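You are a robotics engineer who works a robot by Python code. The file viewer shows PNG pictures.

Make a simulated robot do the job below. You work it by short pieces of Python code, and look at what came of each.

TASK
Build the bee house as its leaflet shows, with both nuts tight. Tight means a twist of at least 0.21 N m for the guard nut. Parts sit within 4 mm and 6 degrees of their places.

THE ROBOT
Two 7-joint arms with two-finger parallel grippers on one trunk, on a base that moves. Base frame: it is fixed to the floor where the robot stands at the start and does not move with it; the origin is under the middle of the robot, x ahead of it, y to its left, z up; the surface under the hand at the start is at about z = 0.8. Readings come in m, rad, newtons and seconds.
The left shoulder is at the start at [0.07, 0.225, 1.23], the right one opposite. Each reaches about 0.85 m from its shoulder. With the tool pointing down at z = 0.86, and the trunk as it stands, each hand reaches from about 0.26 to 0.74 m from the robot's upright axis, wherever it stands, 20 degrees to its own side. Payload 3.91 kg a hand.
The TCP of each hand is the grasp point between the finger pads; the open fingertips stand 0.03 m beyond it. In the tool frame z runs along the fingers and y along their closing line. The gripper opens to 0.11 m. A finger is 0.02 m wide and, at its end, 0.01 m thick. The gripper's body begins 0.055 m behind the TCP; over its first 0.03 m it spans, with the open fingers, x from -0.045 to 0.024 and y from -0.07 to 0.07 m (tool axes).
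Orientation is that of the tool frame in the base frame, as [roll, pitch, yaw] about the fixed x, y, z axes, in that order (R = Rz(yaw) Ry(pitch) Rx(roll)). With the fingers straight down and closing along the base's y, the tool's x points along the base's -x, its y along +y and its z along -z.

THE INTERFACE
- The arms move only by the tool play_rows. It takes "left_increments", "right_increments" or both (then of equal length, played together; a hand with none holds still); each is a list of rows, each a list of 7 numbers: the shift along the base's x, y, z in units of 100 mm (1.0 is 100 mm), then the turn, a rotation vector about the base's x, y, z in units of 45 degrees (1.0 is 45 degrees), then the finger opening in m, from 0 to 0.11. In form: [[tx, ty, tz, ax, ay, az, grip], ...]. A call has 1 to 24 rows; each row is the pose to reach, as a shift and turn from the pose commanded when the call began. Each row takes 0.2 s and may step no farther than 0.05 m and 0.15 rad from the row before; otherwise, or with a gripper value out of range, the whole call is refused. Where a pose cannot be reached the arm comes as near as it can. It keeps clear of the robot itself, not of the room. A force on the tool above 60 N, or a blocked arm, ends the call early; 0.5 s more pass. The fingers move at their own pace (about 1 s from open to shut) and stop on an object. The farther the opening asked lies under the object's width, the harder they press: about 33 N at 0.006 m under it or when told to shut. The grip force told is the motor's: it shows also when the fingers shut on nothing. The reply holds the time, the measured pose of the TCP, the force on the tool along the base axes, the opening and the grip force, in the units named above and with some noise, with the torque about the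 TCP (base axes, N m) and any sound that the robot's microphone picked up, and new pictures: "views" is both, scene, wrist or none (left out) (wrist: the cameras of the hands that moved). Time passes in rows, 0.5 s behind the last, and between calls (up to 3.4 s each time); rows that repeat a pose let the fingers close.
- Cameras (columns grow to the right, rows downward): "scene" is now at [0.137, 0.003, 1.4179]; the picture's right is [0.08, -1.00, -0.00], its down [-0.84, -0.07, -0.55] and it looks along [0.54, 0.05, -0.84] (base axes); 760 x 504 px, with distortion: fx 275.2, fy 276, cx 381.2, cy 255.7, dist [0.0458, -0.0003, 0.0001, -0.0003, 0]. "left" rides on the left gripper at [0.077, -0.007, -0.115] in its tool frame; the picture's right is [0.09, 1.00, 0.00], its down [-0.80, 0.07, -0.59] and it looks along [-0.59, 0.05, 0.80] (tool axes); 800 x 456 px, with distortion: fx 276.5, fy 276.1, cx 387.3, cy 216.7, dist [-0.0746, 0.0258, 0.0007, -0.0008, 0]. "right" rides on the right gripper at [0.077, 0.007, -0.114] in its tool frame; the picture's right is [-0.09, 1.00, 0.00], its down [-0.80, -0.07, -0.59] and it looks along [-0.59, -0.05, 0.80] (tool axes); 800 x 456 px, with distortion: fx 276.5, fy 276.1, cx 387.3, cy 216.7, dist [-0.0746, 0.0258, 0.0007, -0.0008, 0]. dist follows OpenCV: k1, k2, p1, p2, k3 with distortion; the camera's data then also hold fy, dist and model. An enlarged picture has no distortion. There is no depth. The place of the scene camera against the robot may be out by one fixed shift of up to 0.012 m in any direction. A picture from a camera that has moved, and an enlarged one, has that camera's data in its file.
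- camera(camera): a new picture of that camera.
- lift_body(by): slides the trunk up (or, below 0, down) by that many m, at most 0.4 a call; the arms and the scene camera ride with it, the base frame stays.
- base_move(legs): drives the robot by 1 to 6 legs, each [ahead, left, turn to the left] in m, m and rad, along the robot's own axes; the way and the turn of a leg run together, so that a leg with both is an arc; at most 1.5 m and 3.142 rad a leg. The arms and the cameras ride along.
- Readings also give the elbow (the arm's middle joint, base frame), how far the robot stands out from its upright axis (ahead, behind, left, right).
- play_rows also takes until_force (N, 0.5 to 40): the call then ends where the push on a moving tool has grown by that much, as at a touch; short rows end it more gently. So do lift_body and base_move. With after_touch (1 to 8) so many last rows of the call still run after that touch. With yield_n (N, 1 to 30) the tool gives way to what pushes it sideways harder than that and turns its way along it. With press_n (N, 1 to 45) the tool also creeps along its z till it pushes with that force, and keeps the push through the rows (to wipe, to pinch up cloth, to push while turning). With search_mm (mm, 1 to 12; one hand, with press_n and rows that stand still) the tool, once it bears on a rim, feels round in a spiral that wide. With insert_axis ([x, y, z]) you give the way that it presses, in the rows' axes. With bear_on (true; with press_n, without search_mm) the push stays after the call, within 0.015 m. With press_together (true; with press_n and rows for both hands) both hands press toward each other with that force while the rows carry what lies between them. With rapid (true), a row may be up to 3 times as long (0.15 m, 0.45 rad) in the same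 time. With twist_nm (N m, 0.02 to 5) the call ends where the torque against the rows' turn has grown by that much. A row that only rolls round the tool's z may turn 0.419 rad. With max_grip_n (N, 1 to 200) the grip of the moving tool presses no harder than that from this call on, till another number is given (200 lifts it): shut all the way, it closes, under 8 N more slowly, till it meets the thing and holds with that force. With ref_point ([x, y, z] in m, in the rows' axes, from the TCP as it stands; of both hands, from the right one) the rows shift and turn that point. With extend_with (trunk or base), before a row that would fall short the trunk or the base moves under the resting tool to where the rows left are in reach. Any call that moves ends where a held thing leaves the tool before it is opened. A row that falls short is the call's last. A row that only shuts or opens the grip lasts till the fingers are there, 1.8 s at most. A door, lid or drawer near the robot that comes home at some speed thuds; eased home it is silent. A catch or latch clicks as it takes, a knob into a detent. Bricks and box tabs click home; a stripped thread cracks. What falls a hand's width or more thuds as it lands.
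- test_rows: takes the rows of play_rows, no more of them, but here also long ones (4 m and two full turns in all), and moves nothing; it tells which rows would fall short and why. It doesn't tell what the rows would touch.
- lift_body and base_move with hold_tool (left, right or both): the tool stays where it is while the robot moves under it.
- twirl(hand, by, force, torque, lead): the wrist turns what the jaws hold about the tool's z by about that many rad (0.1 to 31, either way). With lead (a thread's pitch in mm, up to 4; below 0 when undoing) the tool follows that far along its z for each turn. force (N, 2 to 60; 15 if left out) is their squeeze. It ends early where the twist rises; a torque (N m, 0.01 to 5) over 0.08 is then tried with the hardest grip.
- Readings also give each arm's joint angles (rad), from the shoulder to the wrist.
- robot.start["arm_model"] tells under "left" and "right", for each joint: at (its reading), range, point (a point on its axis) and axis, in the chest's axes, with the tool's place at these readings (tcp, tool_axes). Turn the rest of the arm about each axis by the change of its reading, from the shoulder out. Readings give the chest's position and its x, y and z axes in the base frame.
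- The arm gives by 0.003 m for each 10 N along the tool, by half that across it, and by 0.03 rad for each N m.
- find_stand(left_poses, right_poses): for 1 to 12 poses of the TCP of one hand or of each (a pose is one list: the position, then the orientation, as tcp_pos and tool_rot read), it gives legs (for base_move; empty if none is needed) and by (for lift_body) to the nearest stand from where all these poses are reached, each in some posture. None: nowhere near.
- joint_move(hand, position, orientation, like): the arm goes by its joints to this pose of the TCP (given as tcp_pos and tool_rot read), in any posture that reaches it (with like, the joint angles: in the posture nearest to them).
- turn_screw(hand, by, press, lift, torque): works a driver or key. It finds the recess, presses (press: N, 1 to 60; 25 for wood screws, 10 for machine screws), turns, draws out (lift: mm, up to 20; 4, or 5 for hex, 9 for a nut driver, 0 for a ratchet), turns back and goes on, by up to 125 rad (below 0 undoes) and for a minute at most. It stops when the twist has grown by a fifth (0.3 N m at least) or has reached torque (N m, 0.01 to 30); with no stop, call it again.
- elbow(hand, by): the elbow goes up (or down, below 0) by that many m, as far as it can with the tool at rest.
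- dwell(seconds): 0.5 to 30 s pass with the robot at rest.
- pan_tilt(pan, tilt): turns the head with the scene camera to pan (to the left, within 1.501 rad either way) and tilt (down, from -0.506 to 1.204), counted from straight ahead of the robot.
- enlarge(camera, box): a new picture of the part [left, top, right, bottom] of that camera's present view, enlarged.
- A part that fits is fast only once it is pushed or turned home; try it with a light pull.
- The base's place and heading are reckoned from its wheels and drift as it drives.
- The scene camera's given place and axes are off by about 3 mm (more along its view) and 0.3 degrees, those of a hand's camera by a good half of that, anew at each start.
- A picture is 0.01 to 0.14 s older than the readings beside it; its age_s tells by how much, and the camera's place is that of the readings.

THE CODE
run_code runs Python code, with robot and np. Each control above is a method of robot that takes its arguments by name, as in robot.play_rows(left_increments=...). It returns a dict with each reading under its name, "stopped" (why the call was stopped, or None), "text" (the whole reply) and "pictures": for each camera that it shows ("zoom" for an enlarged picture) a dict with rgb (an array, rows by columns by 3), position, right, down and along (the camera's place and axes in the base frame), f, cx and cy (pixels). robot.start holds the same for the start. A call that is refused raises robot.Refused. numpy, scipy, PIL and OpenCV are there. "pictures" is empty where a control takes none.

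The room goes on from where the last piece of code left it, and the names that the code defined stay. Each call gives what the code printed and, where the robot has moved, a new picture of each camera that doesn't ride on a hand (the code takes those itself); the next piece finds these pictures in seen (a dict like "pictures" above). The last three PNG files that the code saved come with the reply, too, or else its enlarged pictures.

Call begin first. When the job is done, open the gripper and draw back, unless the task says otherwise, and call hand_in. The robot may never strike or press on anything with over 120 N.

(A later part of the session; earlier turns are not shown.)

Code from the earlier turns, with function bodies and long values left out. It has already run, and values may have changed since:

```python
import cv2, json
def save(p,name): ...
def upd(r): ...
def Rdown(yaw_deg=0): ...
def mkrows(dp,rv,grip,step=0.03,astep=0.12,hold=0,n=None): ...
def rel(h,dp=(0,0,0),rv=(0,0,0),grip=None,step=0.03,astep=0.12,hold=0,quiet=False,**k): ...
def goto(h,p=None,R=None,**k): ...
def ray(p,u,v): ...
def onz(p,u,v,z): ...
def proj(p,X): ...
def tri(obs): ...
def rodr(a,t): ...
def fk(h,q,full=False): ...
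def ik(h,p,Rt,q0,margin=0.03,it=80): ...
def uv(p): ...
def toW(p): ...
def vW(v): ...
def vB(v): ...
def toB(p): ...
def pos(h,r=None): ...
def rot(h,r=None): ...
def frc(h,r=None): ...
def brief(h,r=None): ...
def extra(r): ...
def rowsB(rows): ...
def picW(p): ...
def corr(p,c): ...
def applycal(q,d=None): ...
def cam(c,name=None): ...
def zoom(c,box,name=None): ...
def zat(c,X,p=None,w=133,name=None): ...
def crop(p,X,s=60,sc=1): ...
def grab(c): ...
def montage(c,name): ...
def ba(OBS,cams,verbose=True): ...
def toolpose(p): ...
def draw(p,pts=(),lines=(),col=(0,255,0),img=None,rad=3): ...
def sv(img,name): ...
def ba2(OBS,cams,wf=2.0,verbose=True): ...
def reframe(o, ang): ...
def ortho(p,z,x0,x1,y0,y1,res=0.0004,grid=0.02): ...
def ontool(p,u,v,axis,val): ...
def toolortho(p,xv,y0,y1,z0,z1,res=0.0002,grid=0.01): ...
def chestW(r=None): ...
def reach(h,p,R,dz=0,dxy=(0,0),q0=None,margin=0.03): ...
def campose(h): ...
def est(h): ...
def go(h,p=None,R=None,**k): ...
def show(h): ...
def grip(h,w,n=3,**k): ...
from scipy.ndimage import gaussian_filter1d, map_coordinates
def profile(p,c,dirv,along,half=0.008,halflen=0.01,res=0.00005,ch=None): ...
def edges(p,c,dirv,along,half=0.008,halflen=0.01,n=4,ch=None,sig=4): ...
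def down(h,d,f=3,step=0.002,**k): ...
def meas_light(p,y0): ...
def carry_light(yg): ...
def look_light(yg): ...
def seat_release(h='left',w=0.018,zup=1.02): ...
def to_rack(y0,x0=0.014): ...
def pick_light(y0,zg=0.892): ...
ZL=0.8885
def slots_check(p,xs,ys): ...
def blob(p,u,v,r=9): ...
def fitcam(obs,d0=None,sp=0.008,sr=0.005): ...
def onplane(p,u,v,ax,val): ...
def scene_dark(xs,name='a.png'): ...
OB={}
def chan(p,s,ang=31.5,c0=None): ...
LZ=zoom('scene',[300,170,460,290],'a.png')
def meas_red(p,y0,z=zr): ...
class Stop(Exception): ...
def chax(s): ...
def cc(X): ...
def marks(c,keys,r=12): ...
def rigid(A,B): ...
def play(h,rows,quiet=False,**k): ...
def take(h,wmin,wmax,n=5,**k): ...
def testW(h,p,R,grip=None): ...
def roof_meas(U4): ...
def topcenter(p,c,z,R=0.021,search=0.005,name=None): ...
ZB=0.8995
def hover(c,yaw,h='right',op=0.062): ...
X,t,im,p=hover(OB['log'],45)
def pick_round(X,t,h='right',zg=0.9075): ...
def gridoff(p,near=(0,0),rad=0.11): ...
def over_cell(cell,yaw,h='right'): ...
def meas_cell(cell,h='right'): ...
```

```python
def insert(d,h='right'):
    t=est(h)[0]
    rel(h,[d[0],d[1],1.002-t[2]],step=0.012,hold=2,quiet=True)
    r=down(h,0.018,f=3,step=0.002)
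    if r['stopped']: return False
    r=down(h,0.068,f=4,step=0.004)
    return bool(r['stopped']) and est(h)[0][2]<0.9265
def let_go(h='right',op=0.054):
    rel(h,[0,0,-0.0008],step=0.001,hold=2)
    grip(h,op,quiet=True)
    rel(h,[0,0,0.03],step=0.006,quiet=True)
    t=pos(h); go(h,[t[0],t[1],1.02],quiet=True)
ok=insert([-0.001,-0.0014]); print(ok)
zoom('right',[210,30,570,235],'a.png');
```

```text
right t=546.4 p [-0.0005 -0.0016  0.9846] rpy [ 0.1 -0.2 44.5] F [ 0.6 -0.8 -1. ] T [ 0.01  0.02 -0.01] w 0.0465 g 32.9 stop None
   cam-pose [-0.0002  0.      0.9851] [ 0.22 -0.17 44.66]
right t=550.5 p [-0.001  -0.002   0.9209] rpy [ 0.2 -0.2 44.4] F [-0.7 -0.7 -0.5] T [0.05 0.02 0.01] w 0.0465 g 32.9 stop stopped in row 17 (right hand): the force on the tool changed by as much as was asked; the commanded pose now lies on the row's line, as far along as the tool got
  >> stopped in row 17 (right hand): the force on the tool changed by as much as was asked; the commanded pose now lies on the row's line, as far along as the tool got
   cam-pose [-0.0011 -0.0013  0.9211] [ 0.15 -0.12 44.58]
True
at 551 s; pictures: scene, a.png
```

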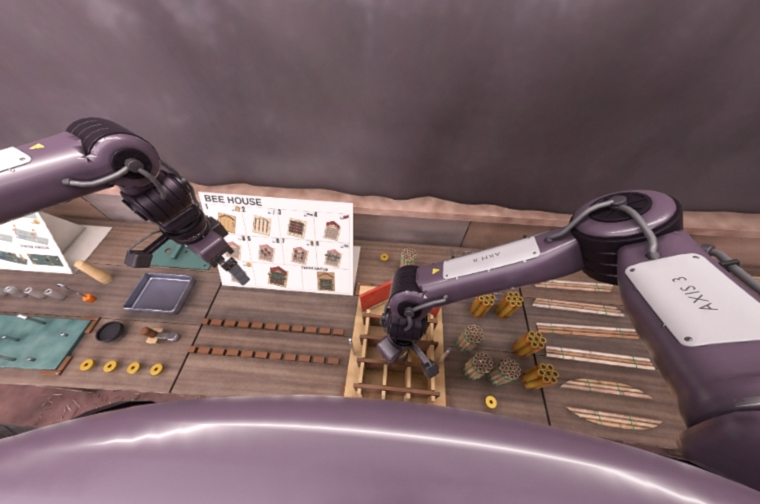

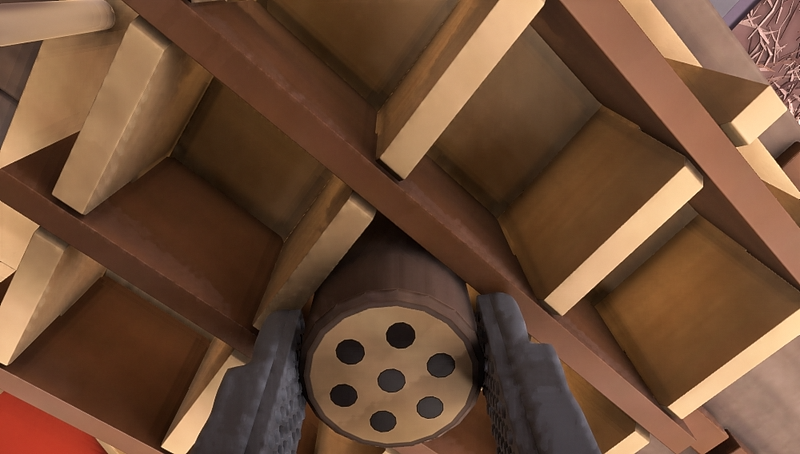

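```python
let_go()
X,t,im,p=hover(OB['reedC'],45); sv(im,'c.png')
assert np.linalg.norm(X[:2]-OB['reedC'][:2])<0.004
pick_round(X,t,zg=0.9095)
def meas_cell(cell,h='right',dz=0.009):
    p=zoom(h,[210,30,570,235]); t,R=toolpose(p)
    off=gridoff(p,cell)
    X,im=topcenter(zoom(h,[290,130,490,244]),t+R.apply([0,0,dz]),t[2]-dz,R=0.016,search=0.004)
    bot=X+R.apply([0,0,0.1]); tgt=np.array([cell[0]+off[0],cell[1]+off[1]])
    d=tgt-bot[:2]; print(' held-tool',(X-t)[:2]*1000,'correction mm',d*1000)
    ang=np.linspace(0,2*np.pi,25); ring=[bot+0.0228*np.array([np.cos(a),np.sin(a),0]) for a in ang]
    img=draw(p,lines=list(zip(ring[:-1],ring[1:])),col=(0,255,255))
    for L in np.array([-1.5,-0.5,0.5,1.5])*0.0572:
        img=draw(p,lines=[(np.array([L+off[0],-0.1,ZL]),np.array([L+off[0],0.1,ZL])),(np.array([-0.1,L+off[1],ZL]),np.array([0.1,L+off[1],ZL]))],img=img)
    sv(img,'a.png'); sv(im,'b.png')
    return d
PC=0.0572
d=over_cell((0,PC),45)
```

```text
right t=551.2 p [-0.0014 -0.002   0.9209] rpy [ 0.1 -0.2 44.4] F [ 0.5 -0.3  2.2] T [-0.03  0.02 -0.01] w 0.0465 g 33.0 stop None
   cam-pose [ 0.0597 -0.1927  0.9559] [-0.25  0.33 44.9 ]
top centre [ 0.0606 -0.1924  0.8995] score 0.80
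   cam-pose [ 0.0604 -0.1923  0.9109] [-0.17  0.33 44.76]
right t=562.9 p [ 0.0609 -0.1945  0.911 ] rpy [-0.3  0.5 44.8] F [-0.5  0.4  0.5] T [-0.02 -0.03 -0.01] w 0.046 g 33.0 stop None
right t=567.5 p [ 0.0599 -0.1951  1.0669] rpy [-0.4  0.4 44.8] F [ 0.5  0.8 -0.5] T [0.01 0.08 0.03] w 0.046 g 32.9 stop None
   cam-pose [-0.0007  0.056   1.0312] [ 0.16 -0.06 45.28]
 axis 0 offset -1.10 mm peak 1.55 next 1.00 median 0.60 n 111
 axis 1 offset -0.70 mm peak 1.92 next 1.55 median 0.67 n 120
top centre [-0.0035  0.0538  1.0222] score 0.71
 held-tool [-2.8117 -2.1761] correction mm [2.5154 2.4461]
at 573 s; pictures: scene, c.png, a.png, b.png
```

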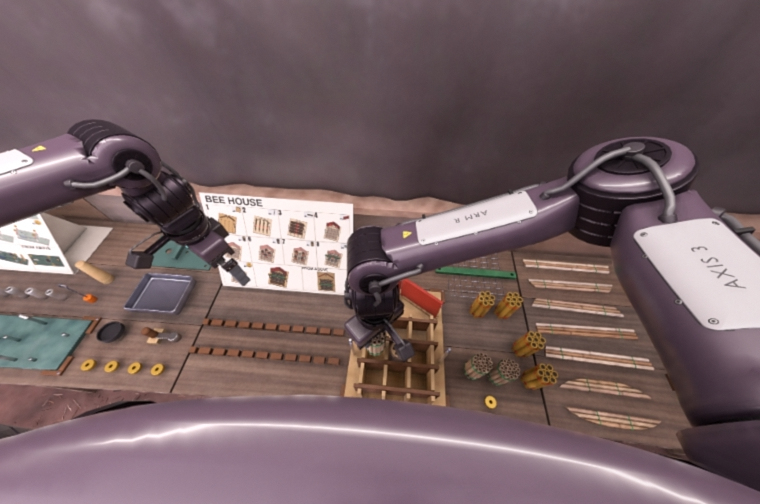

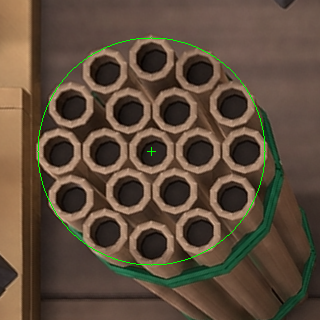

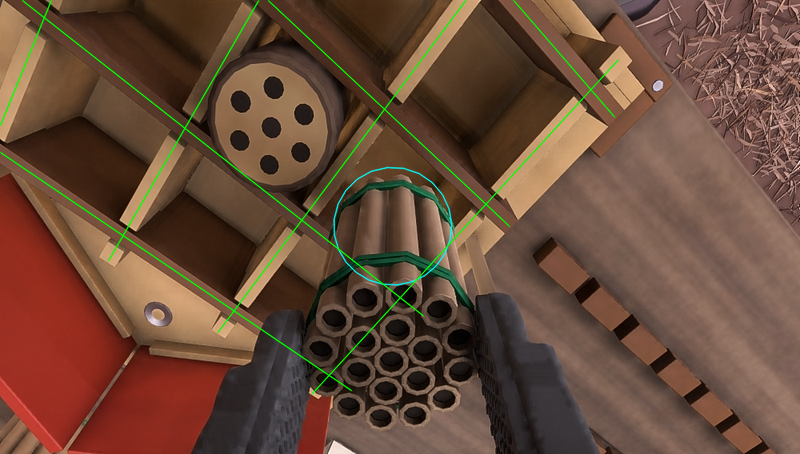

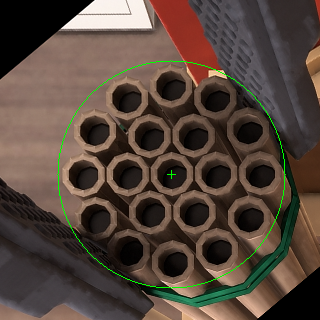

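```python
HELD={'dz':0.0115}
def pick_round(X,t,h='right',zg=0.9095):
    r=rel(h,np.array([X[0],X[1],zg])-t,step=0.006,until_force=3,quiet=True); show(h)
    if r['stopped']: raise Stop('touch on the way down')
    take(h,0.038,0.049)
    HELD['dz']=est(h)[0][2]-ZB; print(' dz',HELD['dz'])
    rel(h,[0,0,0.02],step=0.004,hold=2,quiet=True)
    rel(h,[0,0,0.135],step=0.012,quiet=True)
def over_cell(cell,yaw,h='right'):
    go(h,[cell[0],cell[1],1.065],Rdown(yaw),step=0.015,astep=0.08,quiet=True)
    go(h,[cell[0],cell[1],1.035],Rdown(yaw),step=0.012,hold=2,quiet=True); show(h)
    return meas_cell(cell,h,HELD['dz'])
def insert(d,h='right'):
    t=est(h)[0]; dz=HELD['dz']
    rel(h,[d[0],d[1],0.0],hold=1,quiet=True)
    r=rel(h,[0,0,0.8885+0.1+dz+0.006-t[2]],step=0.005,until_force=3,quiet=True)
    if r['stopped']: return False
    r=down(h,0.016,f=3,step=0.002)
    if r['stopped']: return False
    r=down(h,0.068,f=4,step=0.004)
    z=est(h)[0][2]-dz; print(' top at',z)
    return bool(r['stopped']) and z<0.9185
d=meas_cell((0,PC),dz=0.0115)
ok=insert(d-np.array([0.0004,0.0004])); print(ok)
zoom('right',[210,30,570,235],'c.png');
```

```text
axis 0 offset -1.10 mm peak 1.56 next 0.99 median 0.61 n 111
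 axis 1 offset -0.70 mm peak 1.94 next 1.57 median 0.68 n 120
top centre [-0.0023  0.0546  1.0197] score 0.71
 held-tool [-1.6149 -1.3695] correction mm [1.3187 1.6395]
right t=576.4 p [0.0009 0.058  0.9915] rpy [ 0.1  0.1 45.3] F [-0.4 -0.1 -0.4] T [-0.04 -0.   -0.01] w 0.046 g 32.8 stop None
   cam-pose [0.001 0.06  0.99 ] [ 0.16 -0.06 45.32]
right t=580.3 p [0.0028 0.0575 0.929 ] rpy [ 0.2  0.1 45.3] F [-0.5  0.7  0.3] T [-0.02 -0.01  0.01] w 0.046 g 32.9 stop stopped in row 17 (right hand): the force on the tool changed by as much as was asked; the commanded pose now lies on the row's line, as far along as the tool got
  >> stopped in row 17 (right hand): the force on the tool changed by as much as was asked; the commanded pose now lies on the row's line, as far along as the tool got
   cam-pose [0.0014 0.0583 0.9296] [ 0.19  0.   45.26]
 top at 0.9177922431796165
True
at 580 s; pictures: scene, a.png, b.png, c.png
```

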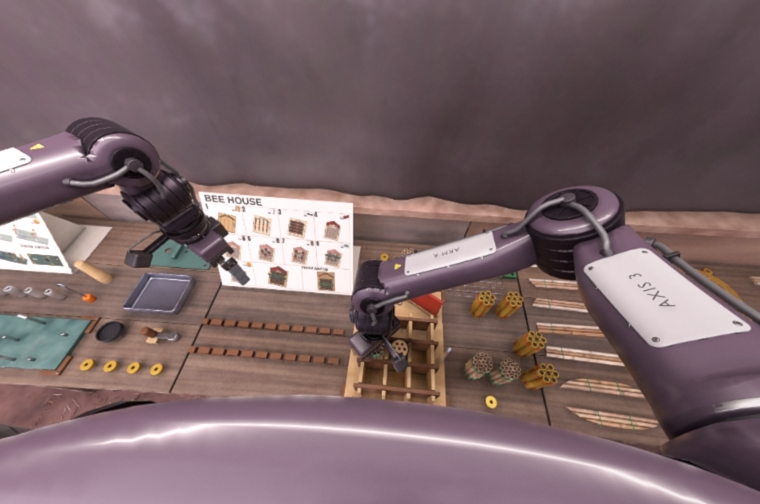

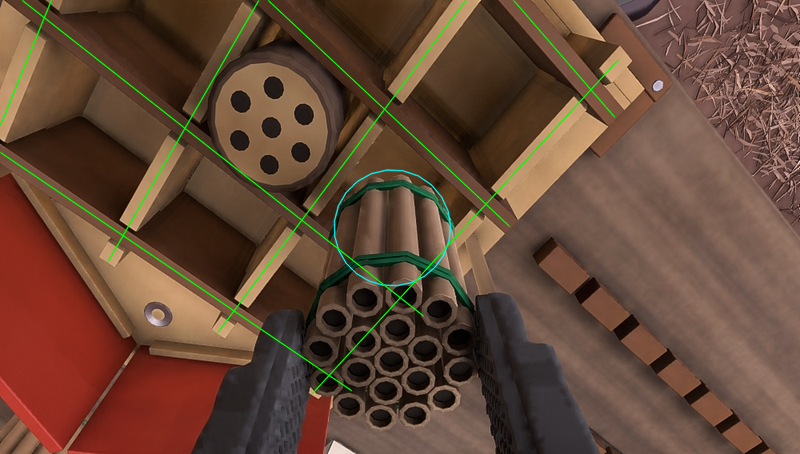

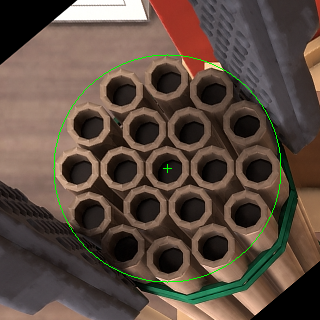

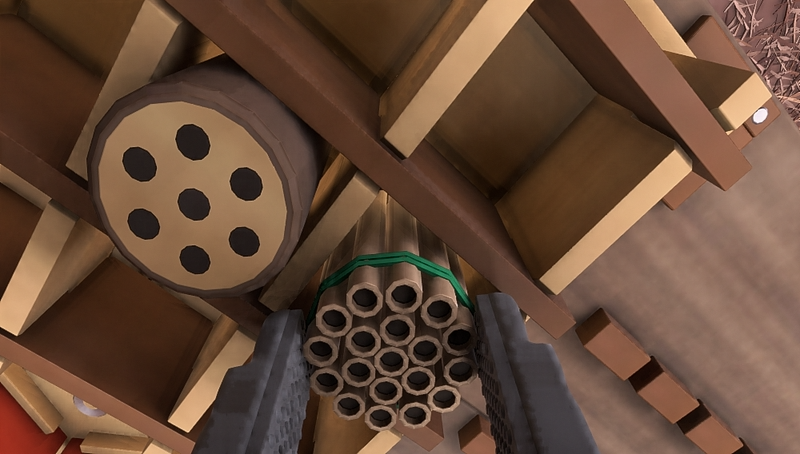

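```python
def do_round(key,cell,yaw=45,h='right'):
    X,t,im,p=hover(OB[key],yaw,h); sv(im,'c.png')
    assert np.linalg.norm(X[:2]-OB[key][:2])<0.0045
    pick_round(X,t,h)
    d=over_cell(cell,yaw,h)
    assert np.abs(d).max()<0.0045
    ok=insert(d,h); print('inserted',ok)
    zoom(h,[210,30,570,235],'c.png')
    if not ok: raise Stop('not down')
let_go()
do_round('reedA',(-PC,0))
```

```text
right t=581.0 p [0.0002 0.0567 0.9291] rpy [-0.  -0.1 45.3] F [ 1.1 -0.   2.8] T [-0.03 -0.05  0.  ] w 0.046 g 33.1 stop None
   cam-pose [-0.0109 -0.2063  0.9539] [ 0.08 -0.06 44.85]
top centre [-0.0094 -0.2068  0.8995] score 0.84
   cam-pose [-0.0098 -0.207   0.91  ] [ 0.17  0.01 44.77]
right t=592.1 p [-0.0093 -0.2097  0.9099] rpy [-0.  -0.2 45.1] F [-0.5 -0.   0.4] T [-0.01  0.01  0.  ] w 0.046 g 32.6 stop None
 dz 0.01126471030017362
   cam-pose [-0.0567  0.0013  1.0343] [ 0.09  0.03 45.18]
 axis 0 offset -1.20 mm peak 1.84 next 0.93 median 0.84 n 141
 axis 1 offset -0.40 mm peak 2.11 next 1.26 median 0.92 n 129
top centre [-0.0559  0.0021  1.023 ] score 0.73
 held-tool [0.7833 0.8071] correction mm [-2.3315 -2.5906]
right t=605.5 p [-0.0597 -0.0032  0.9916] rpy [-0.  -0.1 44.9] F [-0.4  0.3 -1.1] T [0.01 0.02 0.01] w 0.046 g 32.1 stop None
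   cam-pose [-0.0586 -0.0016  0.9902] [ 0.06  0.04 45.18]
right t=609.7 p [-0.0592 -0.002   0.9232] rpy [-0.1  0.2 45. ] F [0.3 0.8 2.2] T [ 0.17 -0.01  0.02] w 0.046 g 31.8 stop stopped in row 17 (right hand): the force on the tool changed by as much as was asked; the commanded pose now lies on the row's line, as far along as the tool got
  >> stopped in row 17 (right hand): the force on the tool changed by as much as was asked; the commanded pose now lies on the row's line, as far along as the tool got
   cam-pose [-0.0601 -0.0012  0.925 ] [-0.07  0.26 44.99]
 top at 0.9128147413874904
inserted True
at 610 s; pictures: scene, a.png, b.png, c.png
```

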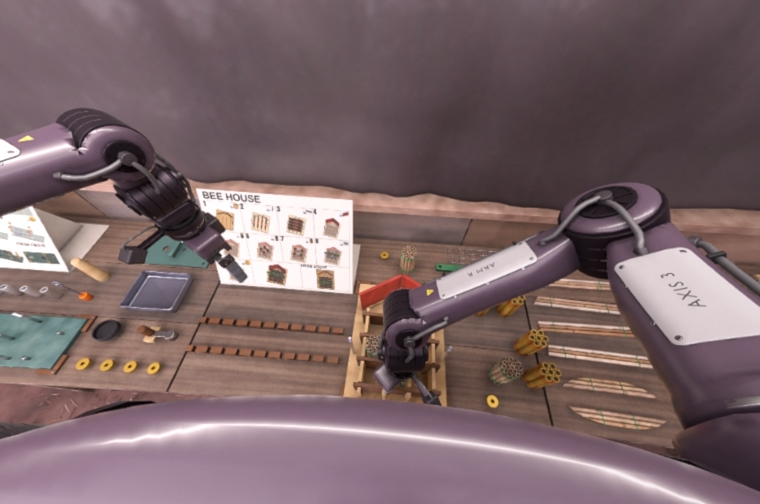

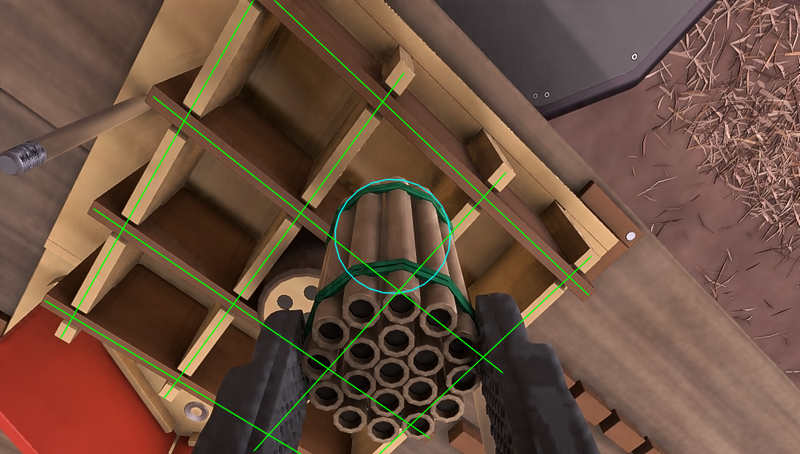

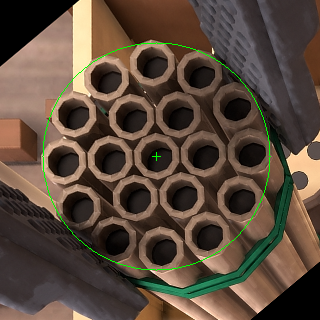

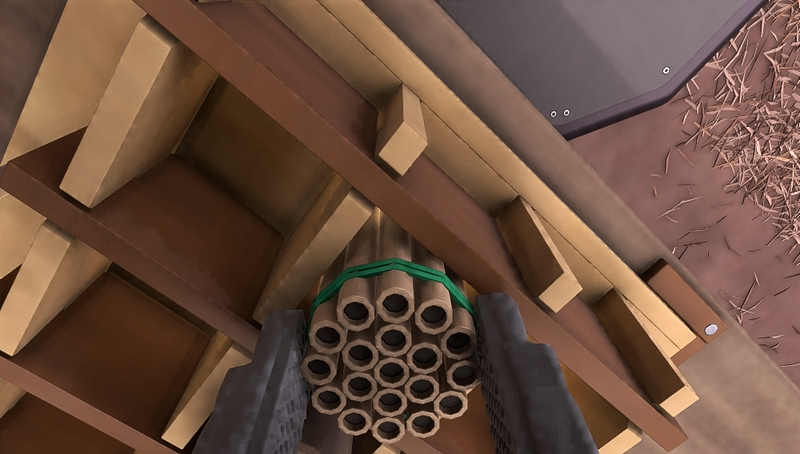

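```python
def hexang(p,X,r0):
    ang=np.radians(np.arange(0,360,1.0)); g=p['rgb'][...,:2].astype(float).mean(2); acc=0
    for r in np.linspace(0.9*r0,1.1*r0,5):
        P=X+r*np.stack([-np.sin(ang),np.cos(ang),0*ang],1); q=proj(p,P)
        v=np.log(map_coordinates(g,[q[:,1],q[:,0]],order=1,mode='nearest')+10); acc=acc+(-(v-v.mean())*np.exp(6j*ang)).mean()
    return np.degrees(np.angle(acc))/6, abs(acc)/5
def held_ang(r0,h='right'):
    p=zoom(h,[290,130,490,244]); t,R=toolpose(p); dz=HELD['dz']
    X,im=topcenter(p,t+R.apply([0,0,dz]),t[2]-dz,R=0.016,search=0.004); a=hexang(p,X,r0); print(' pattern angle',a); sv(im,'b.png'); return a[0]
a=held_ang(0.0095)
```

```text
top centre [-0.0595 -0.0005  0.9137] score 0.71
 pattern angle (np.float64(6.481948271719876), np.float64(0.39376980653063776))
at 610 s; pictures: b.png
```

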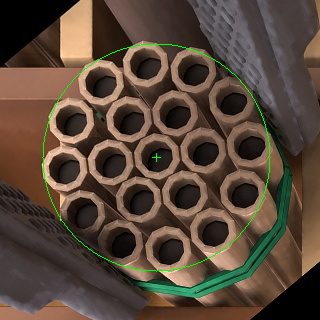

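```python
def square_up(r0,h='right'):
    a=held_ang(r0,h)
    if 2.0<abs(a)<14:
        rel(h,[0,0,0.0015],hold=1,quiet=True)
        rel(h,rv=[0,0,-np.radians(a)],astep=0.03,hold=2)
        down(h,0.006,f=3,step=0.001)
        a=held_ang(r0,h)
    return a
square_up(0.0095)
let_go()
do_round('reedB',(0,-PC))
square_up(0.0095)
```

```text
top centre [-0.0595 -0.0005  0.9137] score 0.71
 pattern angle (np.float64(6.47557489631511), np.float64(0.393444151620577))
right t=611.6 p [-0.0591 -0.0022  0.9255] rpy [ 0.1 -0.2 38.3] F [-0.8  1.4 -2. ] T [ 0.2  -0.02  0.02] w 0.046 g 32.0 stop None
right t=613.0 p [-0.0595 -0.0018  0.9232] rpy [-0.1  0.1 38.3] F [-0.4  0.3 -0.7] T [0.05 0.02 0.  ] w 0.046 g 32.0 stop stopped in row 4 (right hand): the force on the tool changed by as much as was asked; the commanded pose now lies on the row's line, as far along as the tool got
  >> stopped in row 4 (right hand): the force on the tool changed by as much as was asked; the commanded pose now lies on the row's line, as far along as the tool got
   cam-pose [-0.0587 -0.0013  0.9257] [-0.03  0.2  38.37]
top centre [-0.0579 -0.0007  0.9145] score 0.75
 pattern angle (np.float64(-0.36099792226358857), np.float64(0.37305217837981686))
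right t=613.6 p [-0.0599 -0.0018  0.9229] rpy [-0.1  0.1 38.3] F [-0.7  0.   0.7] T [0.07 0.07 0.  ] w 0.046 g 31.5 stop None
   cam-pose [-0.017  -0.2708  0.9527] [ 0.17  0.06 45.42]
top centre [-0.0174 -0.2703  0.8995] score 0.81
   cam-pose [-0.0165 -0.2688  0.9133] [ 0.24  0.11 45.37]
right t=625.3 p [-0.0168 -0.2726  0.9108] rpy [-0.4  0.1 45.3] F [ 0.3  0.9 -0.1] T [ 0.01 -0.01  0.02] w 0.0461 g 33.1 stop None
 dz 0.011437734783208642
   cam-pose [-0.0007 -0.057   1.0346] [ 0.27  0.1  44.87]
 axis 0 offset -0.90 mm peak 1.67 next 1.31 median 1.04 n 126
 axis 1 offset -0.90 mm peak 2.11 next 1.30 median 1.03 n 139
top centre [-0.001  -0.0571  1.0232] score 0.69
 held-tool [-0.2525 -0.1751] correction mm [ 0.5276 -1.1849]
right t=639.2 p [ 0.001  -0.0605  0.9898] rpy [ 0.1  0.  44.7] F [ 0.2 -0.9  0.4] T [-0.02 -0.01  0.  ] w 0.0461 g 32.9 stop None
   cam-pose [ 0.0002 -0.0587  0.9911] [ 0.29  0.1  44.82]
right t=643.3 p [ 0.0026 -0.0603  0.9237] rpy [ 0.1  0.  44.7] F [-0.8 -0.6  0.1] T [0.01 0.   0.03] w 0.0461 g 33.0 stop stopped in row 17 (right hand): the force on the tool changed by as much as was asked; the commanded pose now lies on the row's line, as far along as the tool got
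  >> stopped in row 17 (right hand): the force on the tool changed by as much as was asked; the commanded pose now lies on the row's line, as far along as the tool got
   cam-pose [ 0.0003 -0.0585  0.9249] [ 0.3   0.06 44.95]
 top at 0.9128602515056032
inserted True
top centre [ 0.     -0.0586  0.9135] score 0.74
 pattern angle (np.float64(-0.6537006807084522), np.float64(0.3459549275571108))
at 643 s; pictures: scene, a.png, c.png, b.png
```

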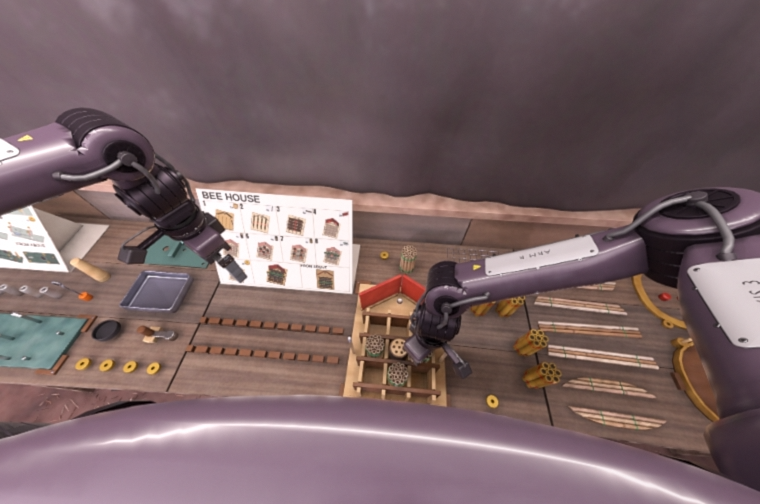

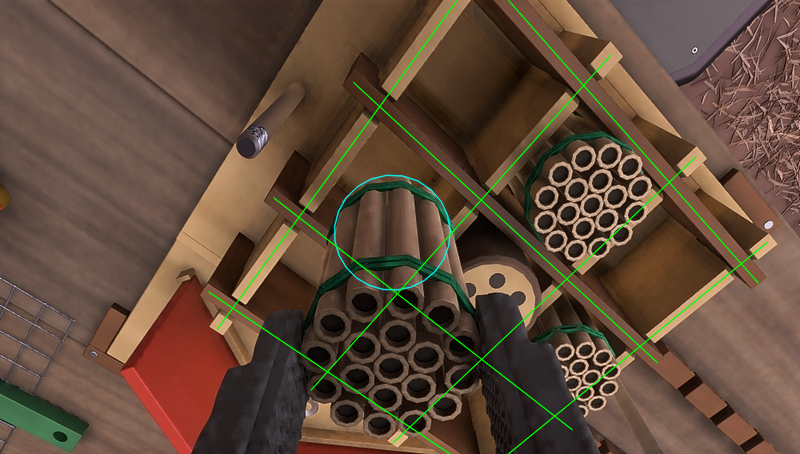

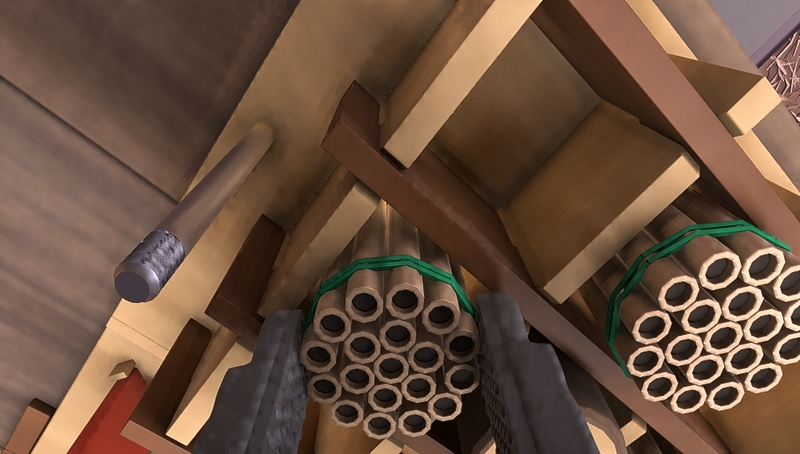

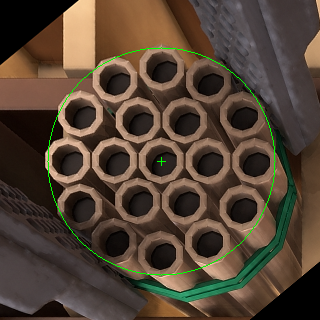

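```python
let_go()
print('bench back',onz(LZ,600,256,0.80),onz(LZ,380,241,0.80))
sc=cam('scene'); LZ2=zoom('scene',[330,170,490,290],'a.png')
OB['reed4']=np.array([0.2892,-0.0149,ZB])
for dz in (0,-0.05,-0.1,-0.15,-0.2):
    s=''
    for p_,yw in [([0.289,-0.015,0.909],45),([0.289,-0.015,1.065],45),([0.057,0,0.925],45),([0.057,0,1.065],45),([0.3246,0.0617,0.835],45),([0.3246,0.0617,1.0],45),([0.26,-0.27,0.835],90)]:
        s+=' %d'%(reach('right',p_,Rdown(yw),dz)[1]*1000)
    print(dz,s)
print(chestW()[0])
```

```text
right t=644.0 p [ 0.     -0.0588  0.9243] rpy [ 0.1  0.1 44.7] F [ 0.3 -0.3  1.7] T [-0.01 -0.    0.  ] w 0.0461 g 33.3 stop None
bench back [ 0.3989 -0.1105  0.8   ] [0.3984 0.0883 0.8   ]
0  17 0 0 0 108 32 0
-0.05  0 0 0 0 88 22 0
-0.1  0 0 0 0 78 16 0
-0.15  0 0 0 0 77 13 0
-0.2  0 0 0 0 25 14 0
[-0.3093  0.0213  1.4162]
at 647 s; pictures: scene, a.png
```

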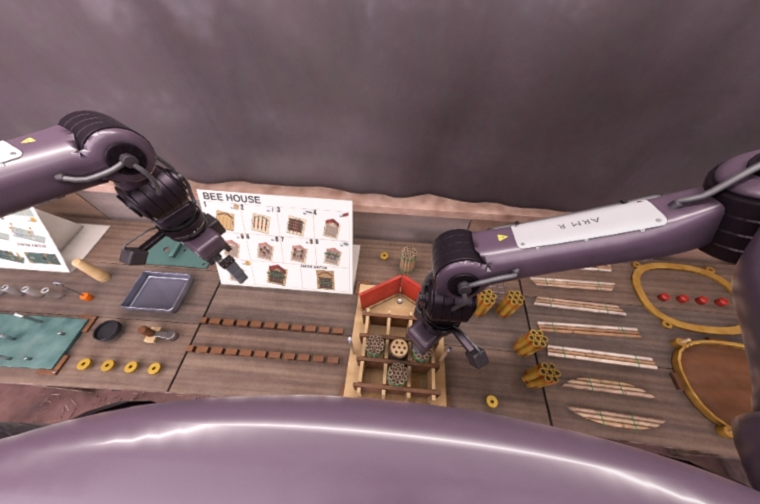

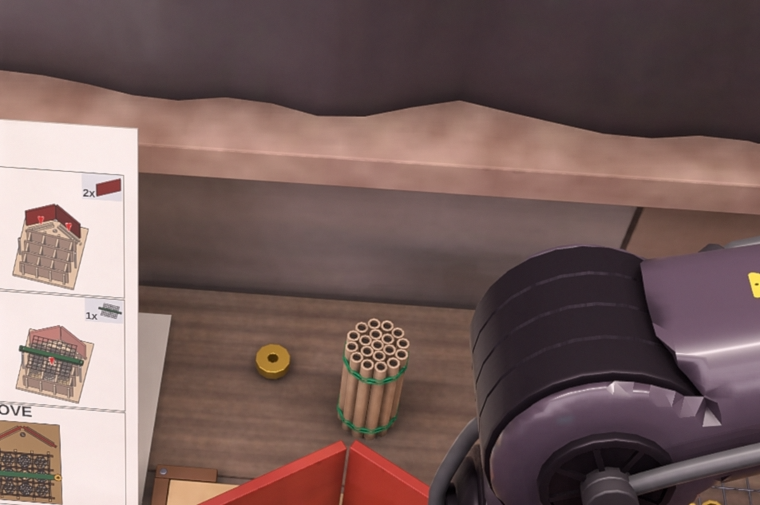

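```python
PS=corr(robot.start['pictures']['scene'],'scene')
X,e=tri([(LZ,748,149),(LZ2,640,208),(PS,518,129)]); print('wall joint top',X,e)
o,dd=ray(PS,440,112); o2,dd2=ray(LZ2,400,163)
A=np.array([[dd[0],-dd2[0]],[dd[2],-dd2[2]]]); s=np.linalg.solve(A,(o2-o)[[0,2]]); print('ledge edge',o+s[0]*dd)
go('right',[0.08,-0.10,1.10],Rdown(45),quiet=True)
go('left',[0.08,0.40,1.17],Rdown(-30),quiet=True)
r=upd(robot.lift_body(by=-0.07)); brief('right'); brief('left')
testW('right',[0.289,-0.015,0.909],Rdown(45))
```

```text
wall joint top [ 0.3768 -0.1987  0.9707] [2.38, 4.64, 7.02]
ledge edge [0.4057 0.008  0.9667]
right t=652.0 p [ 0.0811 -0.1007  1.0299] rpy [-0.1  0.2 44.9] F [-0.6 -0.1 -0.5] T [ 0.03 -0.   -0.02] w 0.054 g 0.0 stop None
left t=652.0 p [0.0801 0.3983 1.1001] rpy [ -0.3   0.2 -30. ] F [ 1.   0.1 -0.1] T [ 0.01 -0.02  0.  ] w 0.1098 g 0.1 stop None
every row is in reach
at 652 s; pictures: scene
```

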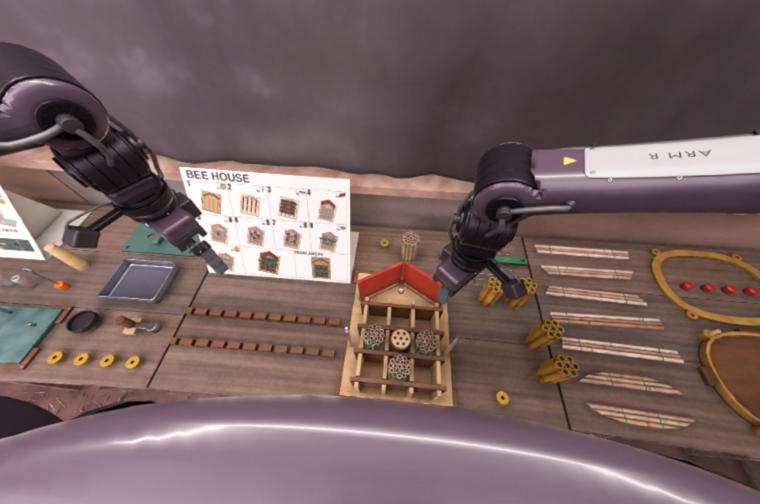

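```python
go('right',[0.20,-0.04,1.04],Rdown(90),grip=0.11,hold=2); show('right')
Wa=cam('right','a.png')
go('right',[0.26,-0.12,1.10],Rdown(90),hold=2); show('right')
Wb=cam('right','b.png')
```

```text
right t=654.1 p [ 0.2002 -0.0414  1.0395] rpy [-0.1 -0.1 90. ] F [ 0.  -0.5  0.4] T [-0.01 -0.03  0.01] w 0.1102 g 0.0 stop None
   cam-pose [ 0.1989 -0.0389  1.0396] [ 0.01 -0.25 90.13]
right t=655.6 p [ 0.2604 -0.1212  1.1002] rpy [-0.1 -0.1 89.9] F [ 0.4 -0.8 -0.7] T [ 0.    0.03 -0.01] w 0.1102 g 0.1 stop None
   cam-pose [ 0.2592 -0.1179  1.1004] [ 0.04 -0.16 90.08]
at 656 s; pictures: scene, a.png, b.png
```

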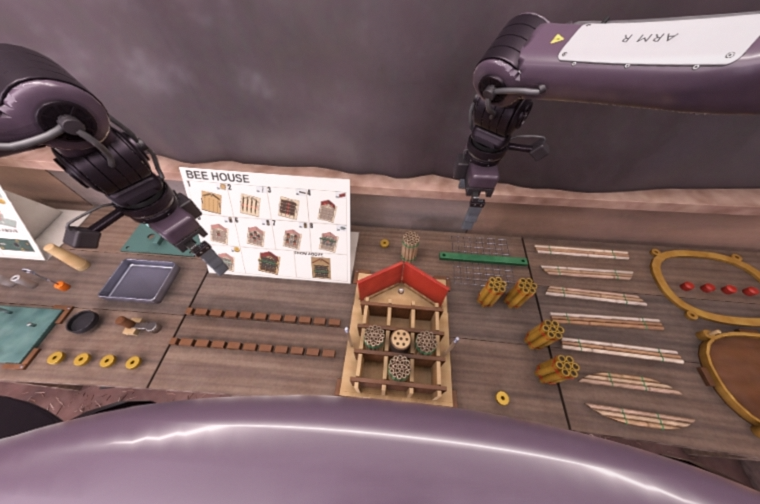

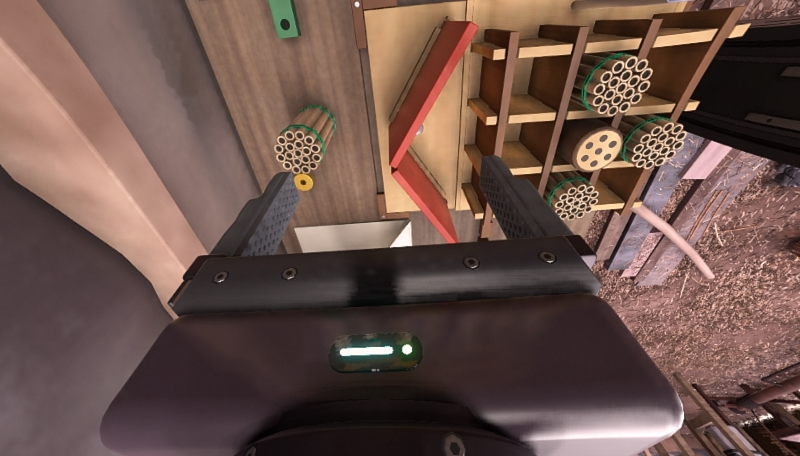

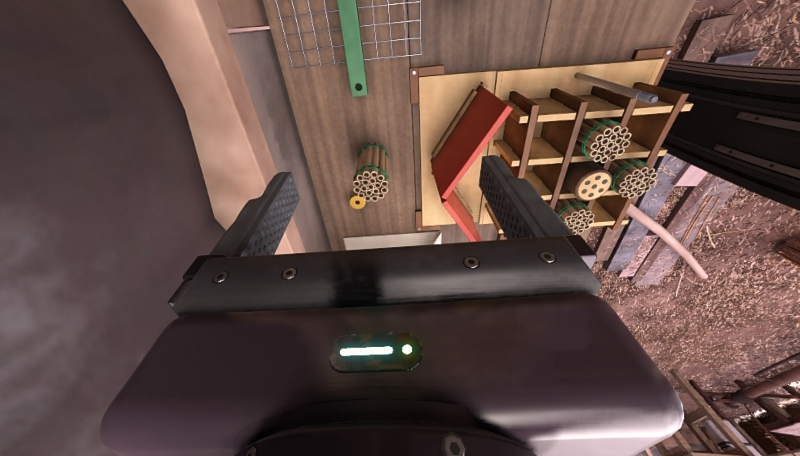

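```python
def line_xz(a,b):
    o,dd=ray(*a); o2,dd2=ray(*b)
    A=np.array([[dd[0],-dd2[0]],[dd[2],-dd2[2]]]); s=np.linalg.solve(A,(o2-o)[[0,2]]); return o+s[0]*dd
print('ledge low',line_xz((Wa,131,153),(Wb,257,110)),line_xz((PS,440,124),(Wb,257,110)))
print('ledge top',line_xz((Wa,93,153),(Wb,234,110)),line_xz((PS,440,112),(Wb,234,110)))
print('wall/ledge',line_xz((Wa,60,213),(Wb,183,110)))
print('reed4',tri([(Wa,299,149),(Wb,371,185)]),'nut2',tri([(Wa,303,182),(Wb,358,202)]),'guard hole',tri([(Wa,285,24),(Wb,359,87)]))
```

```text
ledge low [ 0.3576 -0.0658  0.9976] [ 0.3824 -0.001   0.9465]
ledge top [ 0.3703 -0.0711  1.0073] [0.3875 0.0059 0.977 ]
wall/ledge [ 0.3948 -0.0433  1.0266]
reed4 (array([ 0.2886, -0.0182,  0.8967]), [0.98, 0.98]) nut2 (array([0.3251, 0.0592, 0.8167]), [0.37, 0.37]) guard hole (array([ 0.2963, -0.1248,  0.8172]), [0.08, 0.08])
at 656 s; pictures: none, as the robot has not moved
```

```python
OB['reed4']=np.array([0.2886,-0.0165,ZB]); OB['nut2']=np.array([0.325,0.0602,0.815])
go('right',[0.25,-0.06,1.06],Rdown(15),grip=0.062,quiet=True)
X,t,im,p=hover(OB['reed4'],15); sv(im,'c.png'); print(hexang(p,X,0.0095)); brief('right')
sc=cam('scene'); zat('scene',[0.30,-0.015,0.98],sc,w=160,name='a.png');
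```

```text
cam-pose [ 0.2891 -0.0155  0.9542] [-0.09 -0.01 15.08]
top centre [ 0.2912 -0.0161  0.8995] score 0.76
(np.float64(-20.092407055587422), np.float64(0.3261335912594158))
right t=661.1 p [ 0.2898 -0.0175  0.9529] rpy [-0.1 -0.1 15. ] F [-0.4 -0.4  0.1] T [-0.02 -0.01  0.  ] w 0.0618 g 0.1 stop None
at 661 s; pictures: scene, c.png, a.png
```

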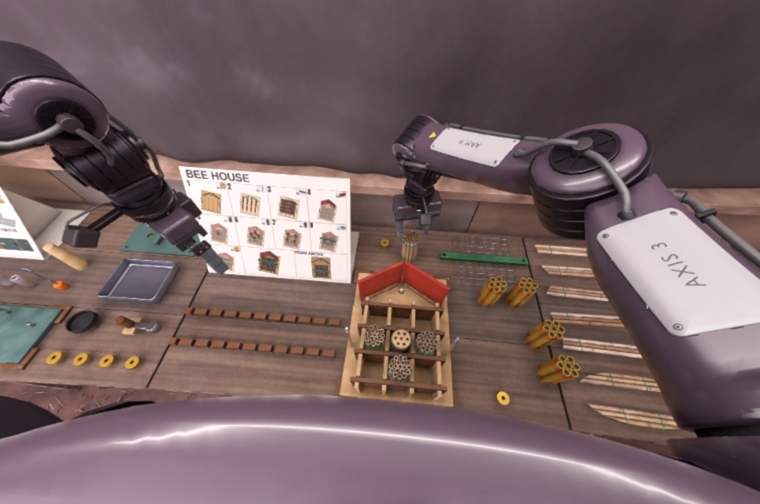

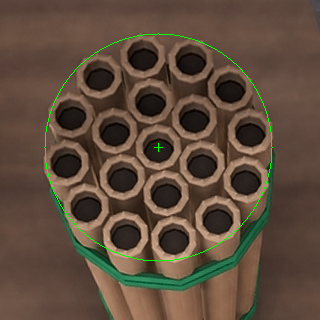

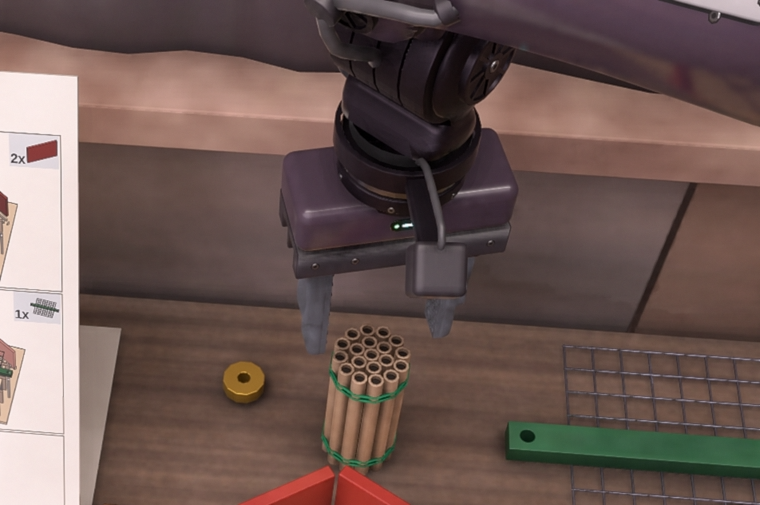

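```python
rel('right',rv=[0,0,np.radians(10)],hold=2,quiet=True)
p=zoom('right',[240,60,540,231]); t,R=toolpose(p); X,im=topcenter(p,OB['reed4'],ZB)
pick_round(X,t)
d=over_cell((PC,0),45)
assert np.abs(d).max()<0.0045
ok=insert(d); print('inserted',ok)
zoom('right',[210,30,570,235],'c.png')
if ok: square_up(0.0095)
```

```text
top centre [ 0.291  -0.0161  0.8995] score 0.77
   cam-pose [ 0.2918 -0.0158  0.9096] [-0.08  0.07 25.1 ]
right t=666.2 p [ 0.2894 -0.019   0.9097] rpy [-0.4 -0.1 25.1] F [-0.3 -0.4  0.3] T [-0.03 -0.04  0.01] w 0.0457 g 32.9 stop None
 dz 0.011089039555047808
   cam-pose [ 0.0569 -0.0013  1.0351] [-0.16 -0.16 45.09]
 axis 0 offset 0.30 mm peak 1.89 next 1.06 median 0.76 n 117
 axis 1 offset -1.00 mm peak 1.70 next 1.19 median 0.79 n 113
top centre [ 0.057  -0.0013  1.0241] score 0.73
 held-tool [ 0.0435 -0.0002] correction mm [0.1159 0.3326]
right t=680.5 p [ 0.0587 -0.0016  0.9898] rpy [-0.1 -0.2 45.1] F [ 0.7  0.2 -0.8] T [ 0.01 -0.01 -0.02] w 0.0457 g 32.7 stop None
   cam-pose [ 0.0576 -0.0009  0.9911] [-0.07 -0.19 45.04]
right t=684.7 p [ 0.0575 -0.0017  0.9242] rpy [-0.1 -0.2 45.1] F [-0.2  0.7 -0.7] T [0.   0.   0.01] w 0.0457 g 33.3 stop stopped in row 17 (right hand): the force on the tool changed by as much as was asked; the commanded pose now lies on the row's line, as far along as the tool got
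  >> stopped in row 17 (right hand): the force on the tool changed by as much as was asked; the commanded pose now lies on the row's line, as far along as the tool got
   cam-pose [ 0.0574 -0.0007  0.9256] [-0.2  -0.16 45.18]
 top at 0.91378988834993
inserted True
top centre [ 0.0575 -0.0007  0.9145] score 0.74
 pattern angle (np.float64(-0.8841709198926818), np.float64(0.3970358939761271))
at 685 s; pictures: scene, a.png, c.png, b.png
```

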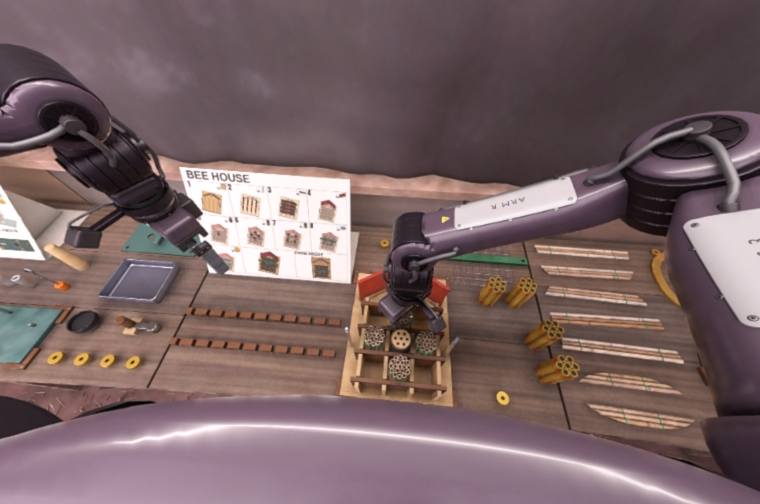

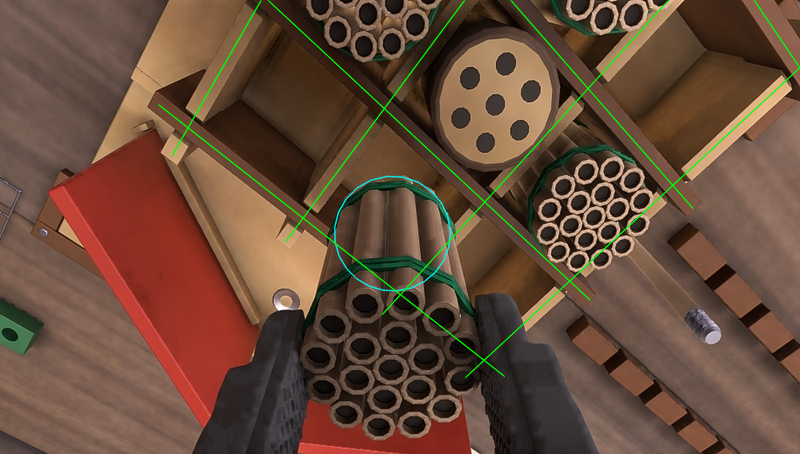

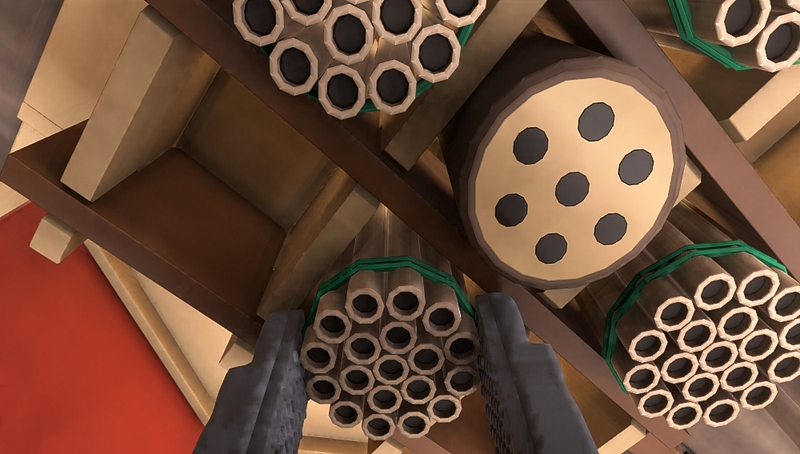

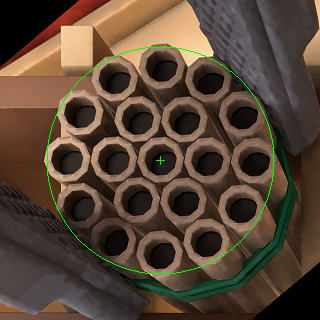

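```python
let_go()
r=upd(robot.lift_body(by=0.07))
OB['bamD']=np.array([0.1625,-0.2428,ZB]); OB['bamC']=np.array([0.1673,-0.3128,ZB])
X,t,im,p=hover(OB['bamD'],45); sv(im,'c.png'); print(hexang(p,X,0.0153))
assert np.linalg.norm(X[:2]-OB['bamD'][:2])<0.0045
pick_round(X,t)
d=over_cell((PC,PC),45)
held_ang(0.0153)
```

```text
right t=685.3 p [ 0.0571 -0.0017  0.9241] rpy [-0.  -0.2 45.1] F [-0.2  0.   1.3] T [-0.02  0.04 -0.01] w 0.0457 g 33.0 stop None
   cam-pose [ 0.1626 -0.2438  0.9562] [-0.07  0.08 45.21]
top centre [ 0.1651 -0.2384  0.8995] score 0.79
(np.float64(11.430606286906015), np.float64(0.2577312047969096))
Traceback (most recent call last):
  File "code99", line 6, in <module>
    assert np.linalg.norm(X[:2]-OB['bamD'][:2])<0.0045
           ^^^^^^^^^^^^^^^^^^^^^^^^^^^^^^^^^^^^^^^^^^^
AssertionError
at 694 s; pictures: scene, c.png
```

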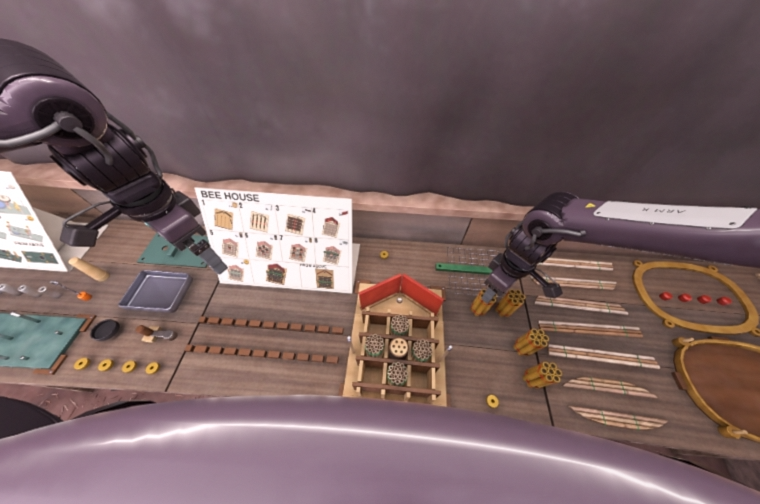

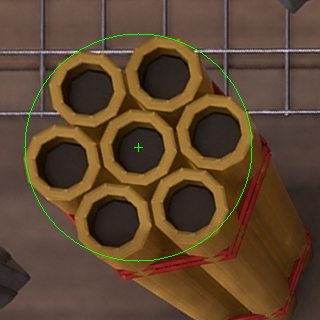

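```python
OB['bamD']=X
def prep(key,r0,place_yaw=45,h='right'):
    X,t,im,p=hover(OB[key],place_yaw,h); a=hexang(p,X,r0)[0]; print(' pattern',a); sv(im,'c.png')
    assert np.linalg.norm(X[:2]-OB[key][:2])<0.0048 and abs(a)<20
    go(h,[X[0],X[1],0.955],Rdown(place_yaw+a),hold=2,quiet=True)
    p=zoom(h,[240,60,540,231]); t,R=toolpose(p); X,im=topcenter(p,X,ZB)
    return X,t
go('right',[X[0],X[1],0.955],Rdown(56.4),hold=2,quiet=True)
p=zoom('right',[240,60,540,231]); t,R=toolpose(p); X,im=topcenter(p,X,ZB)
pick_round(X,t)
d=over_cell((PC,PC),45)
held_ang(0.0153)
```

```text
top centre [ 0.1637 -0.237   0.8995] score 0.81
   cam-pose [ 0.1633 -0.2371  0.9097] [ 0.38 -0.17 56.17]
right t=699.1 p [ 0.1643 -0.2386  0.9081] rpy [-0.  -0.2 56. ] F [-0.5 -1.3  1.4] T [-0.05  0.01  0.  ] w 0.0458 g 32.7 stop None
 dz 0.008962629430156022
   cam-pose [0.058  0.0573 1.0364] [-0.2  -0.14 45.06]
 axis 0 offset 1.90 mm peak 1.15 next 0.76 median 0.58 n 78
 axis 1 offset 0.60 mm peak 1.04 next 0.94 median 0.62 n 82
top centre [0.0585 0.0577 1.0275] score 0.67
 held-tool [0.4369 0.3933] correction mm [0.2235 0.1856]
top centre [0.0585 0.0577 1.0275] score 0.67
 pattern angle (np.float64(-0.22503168683299857), np.float64(0.28269777951528197))
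at 710 s; pictures: scene, a.png, b.png
```

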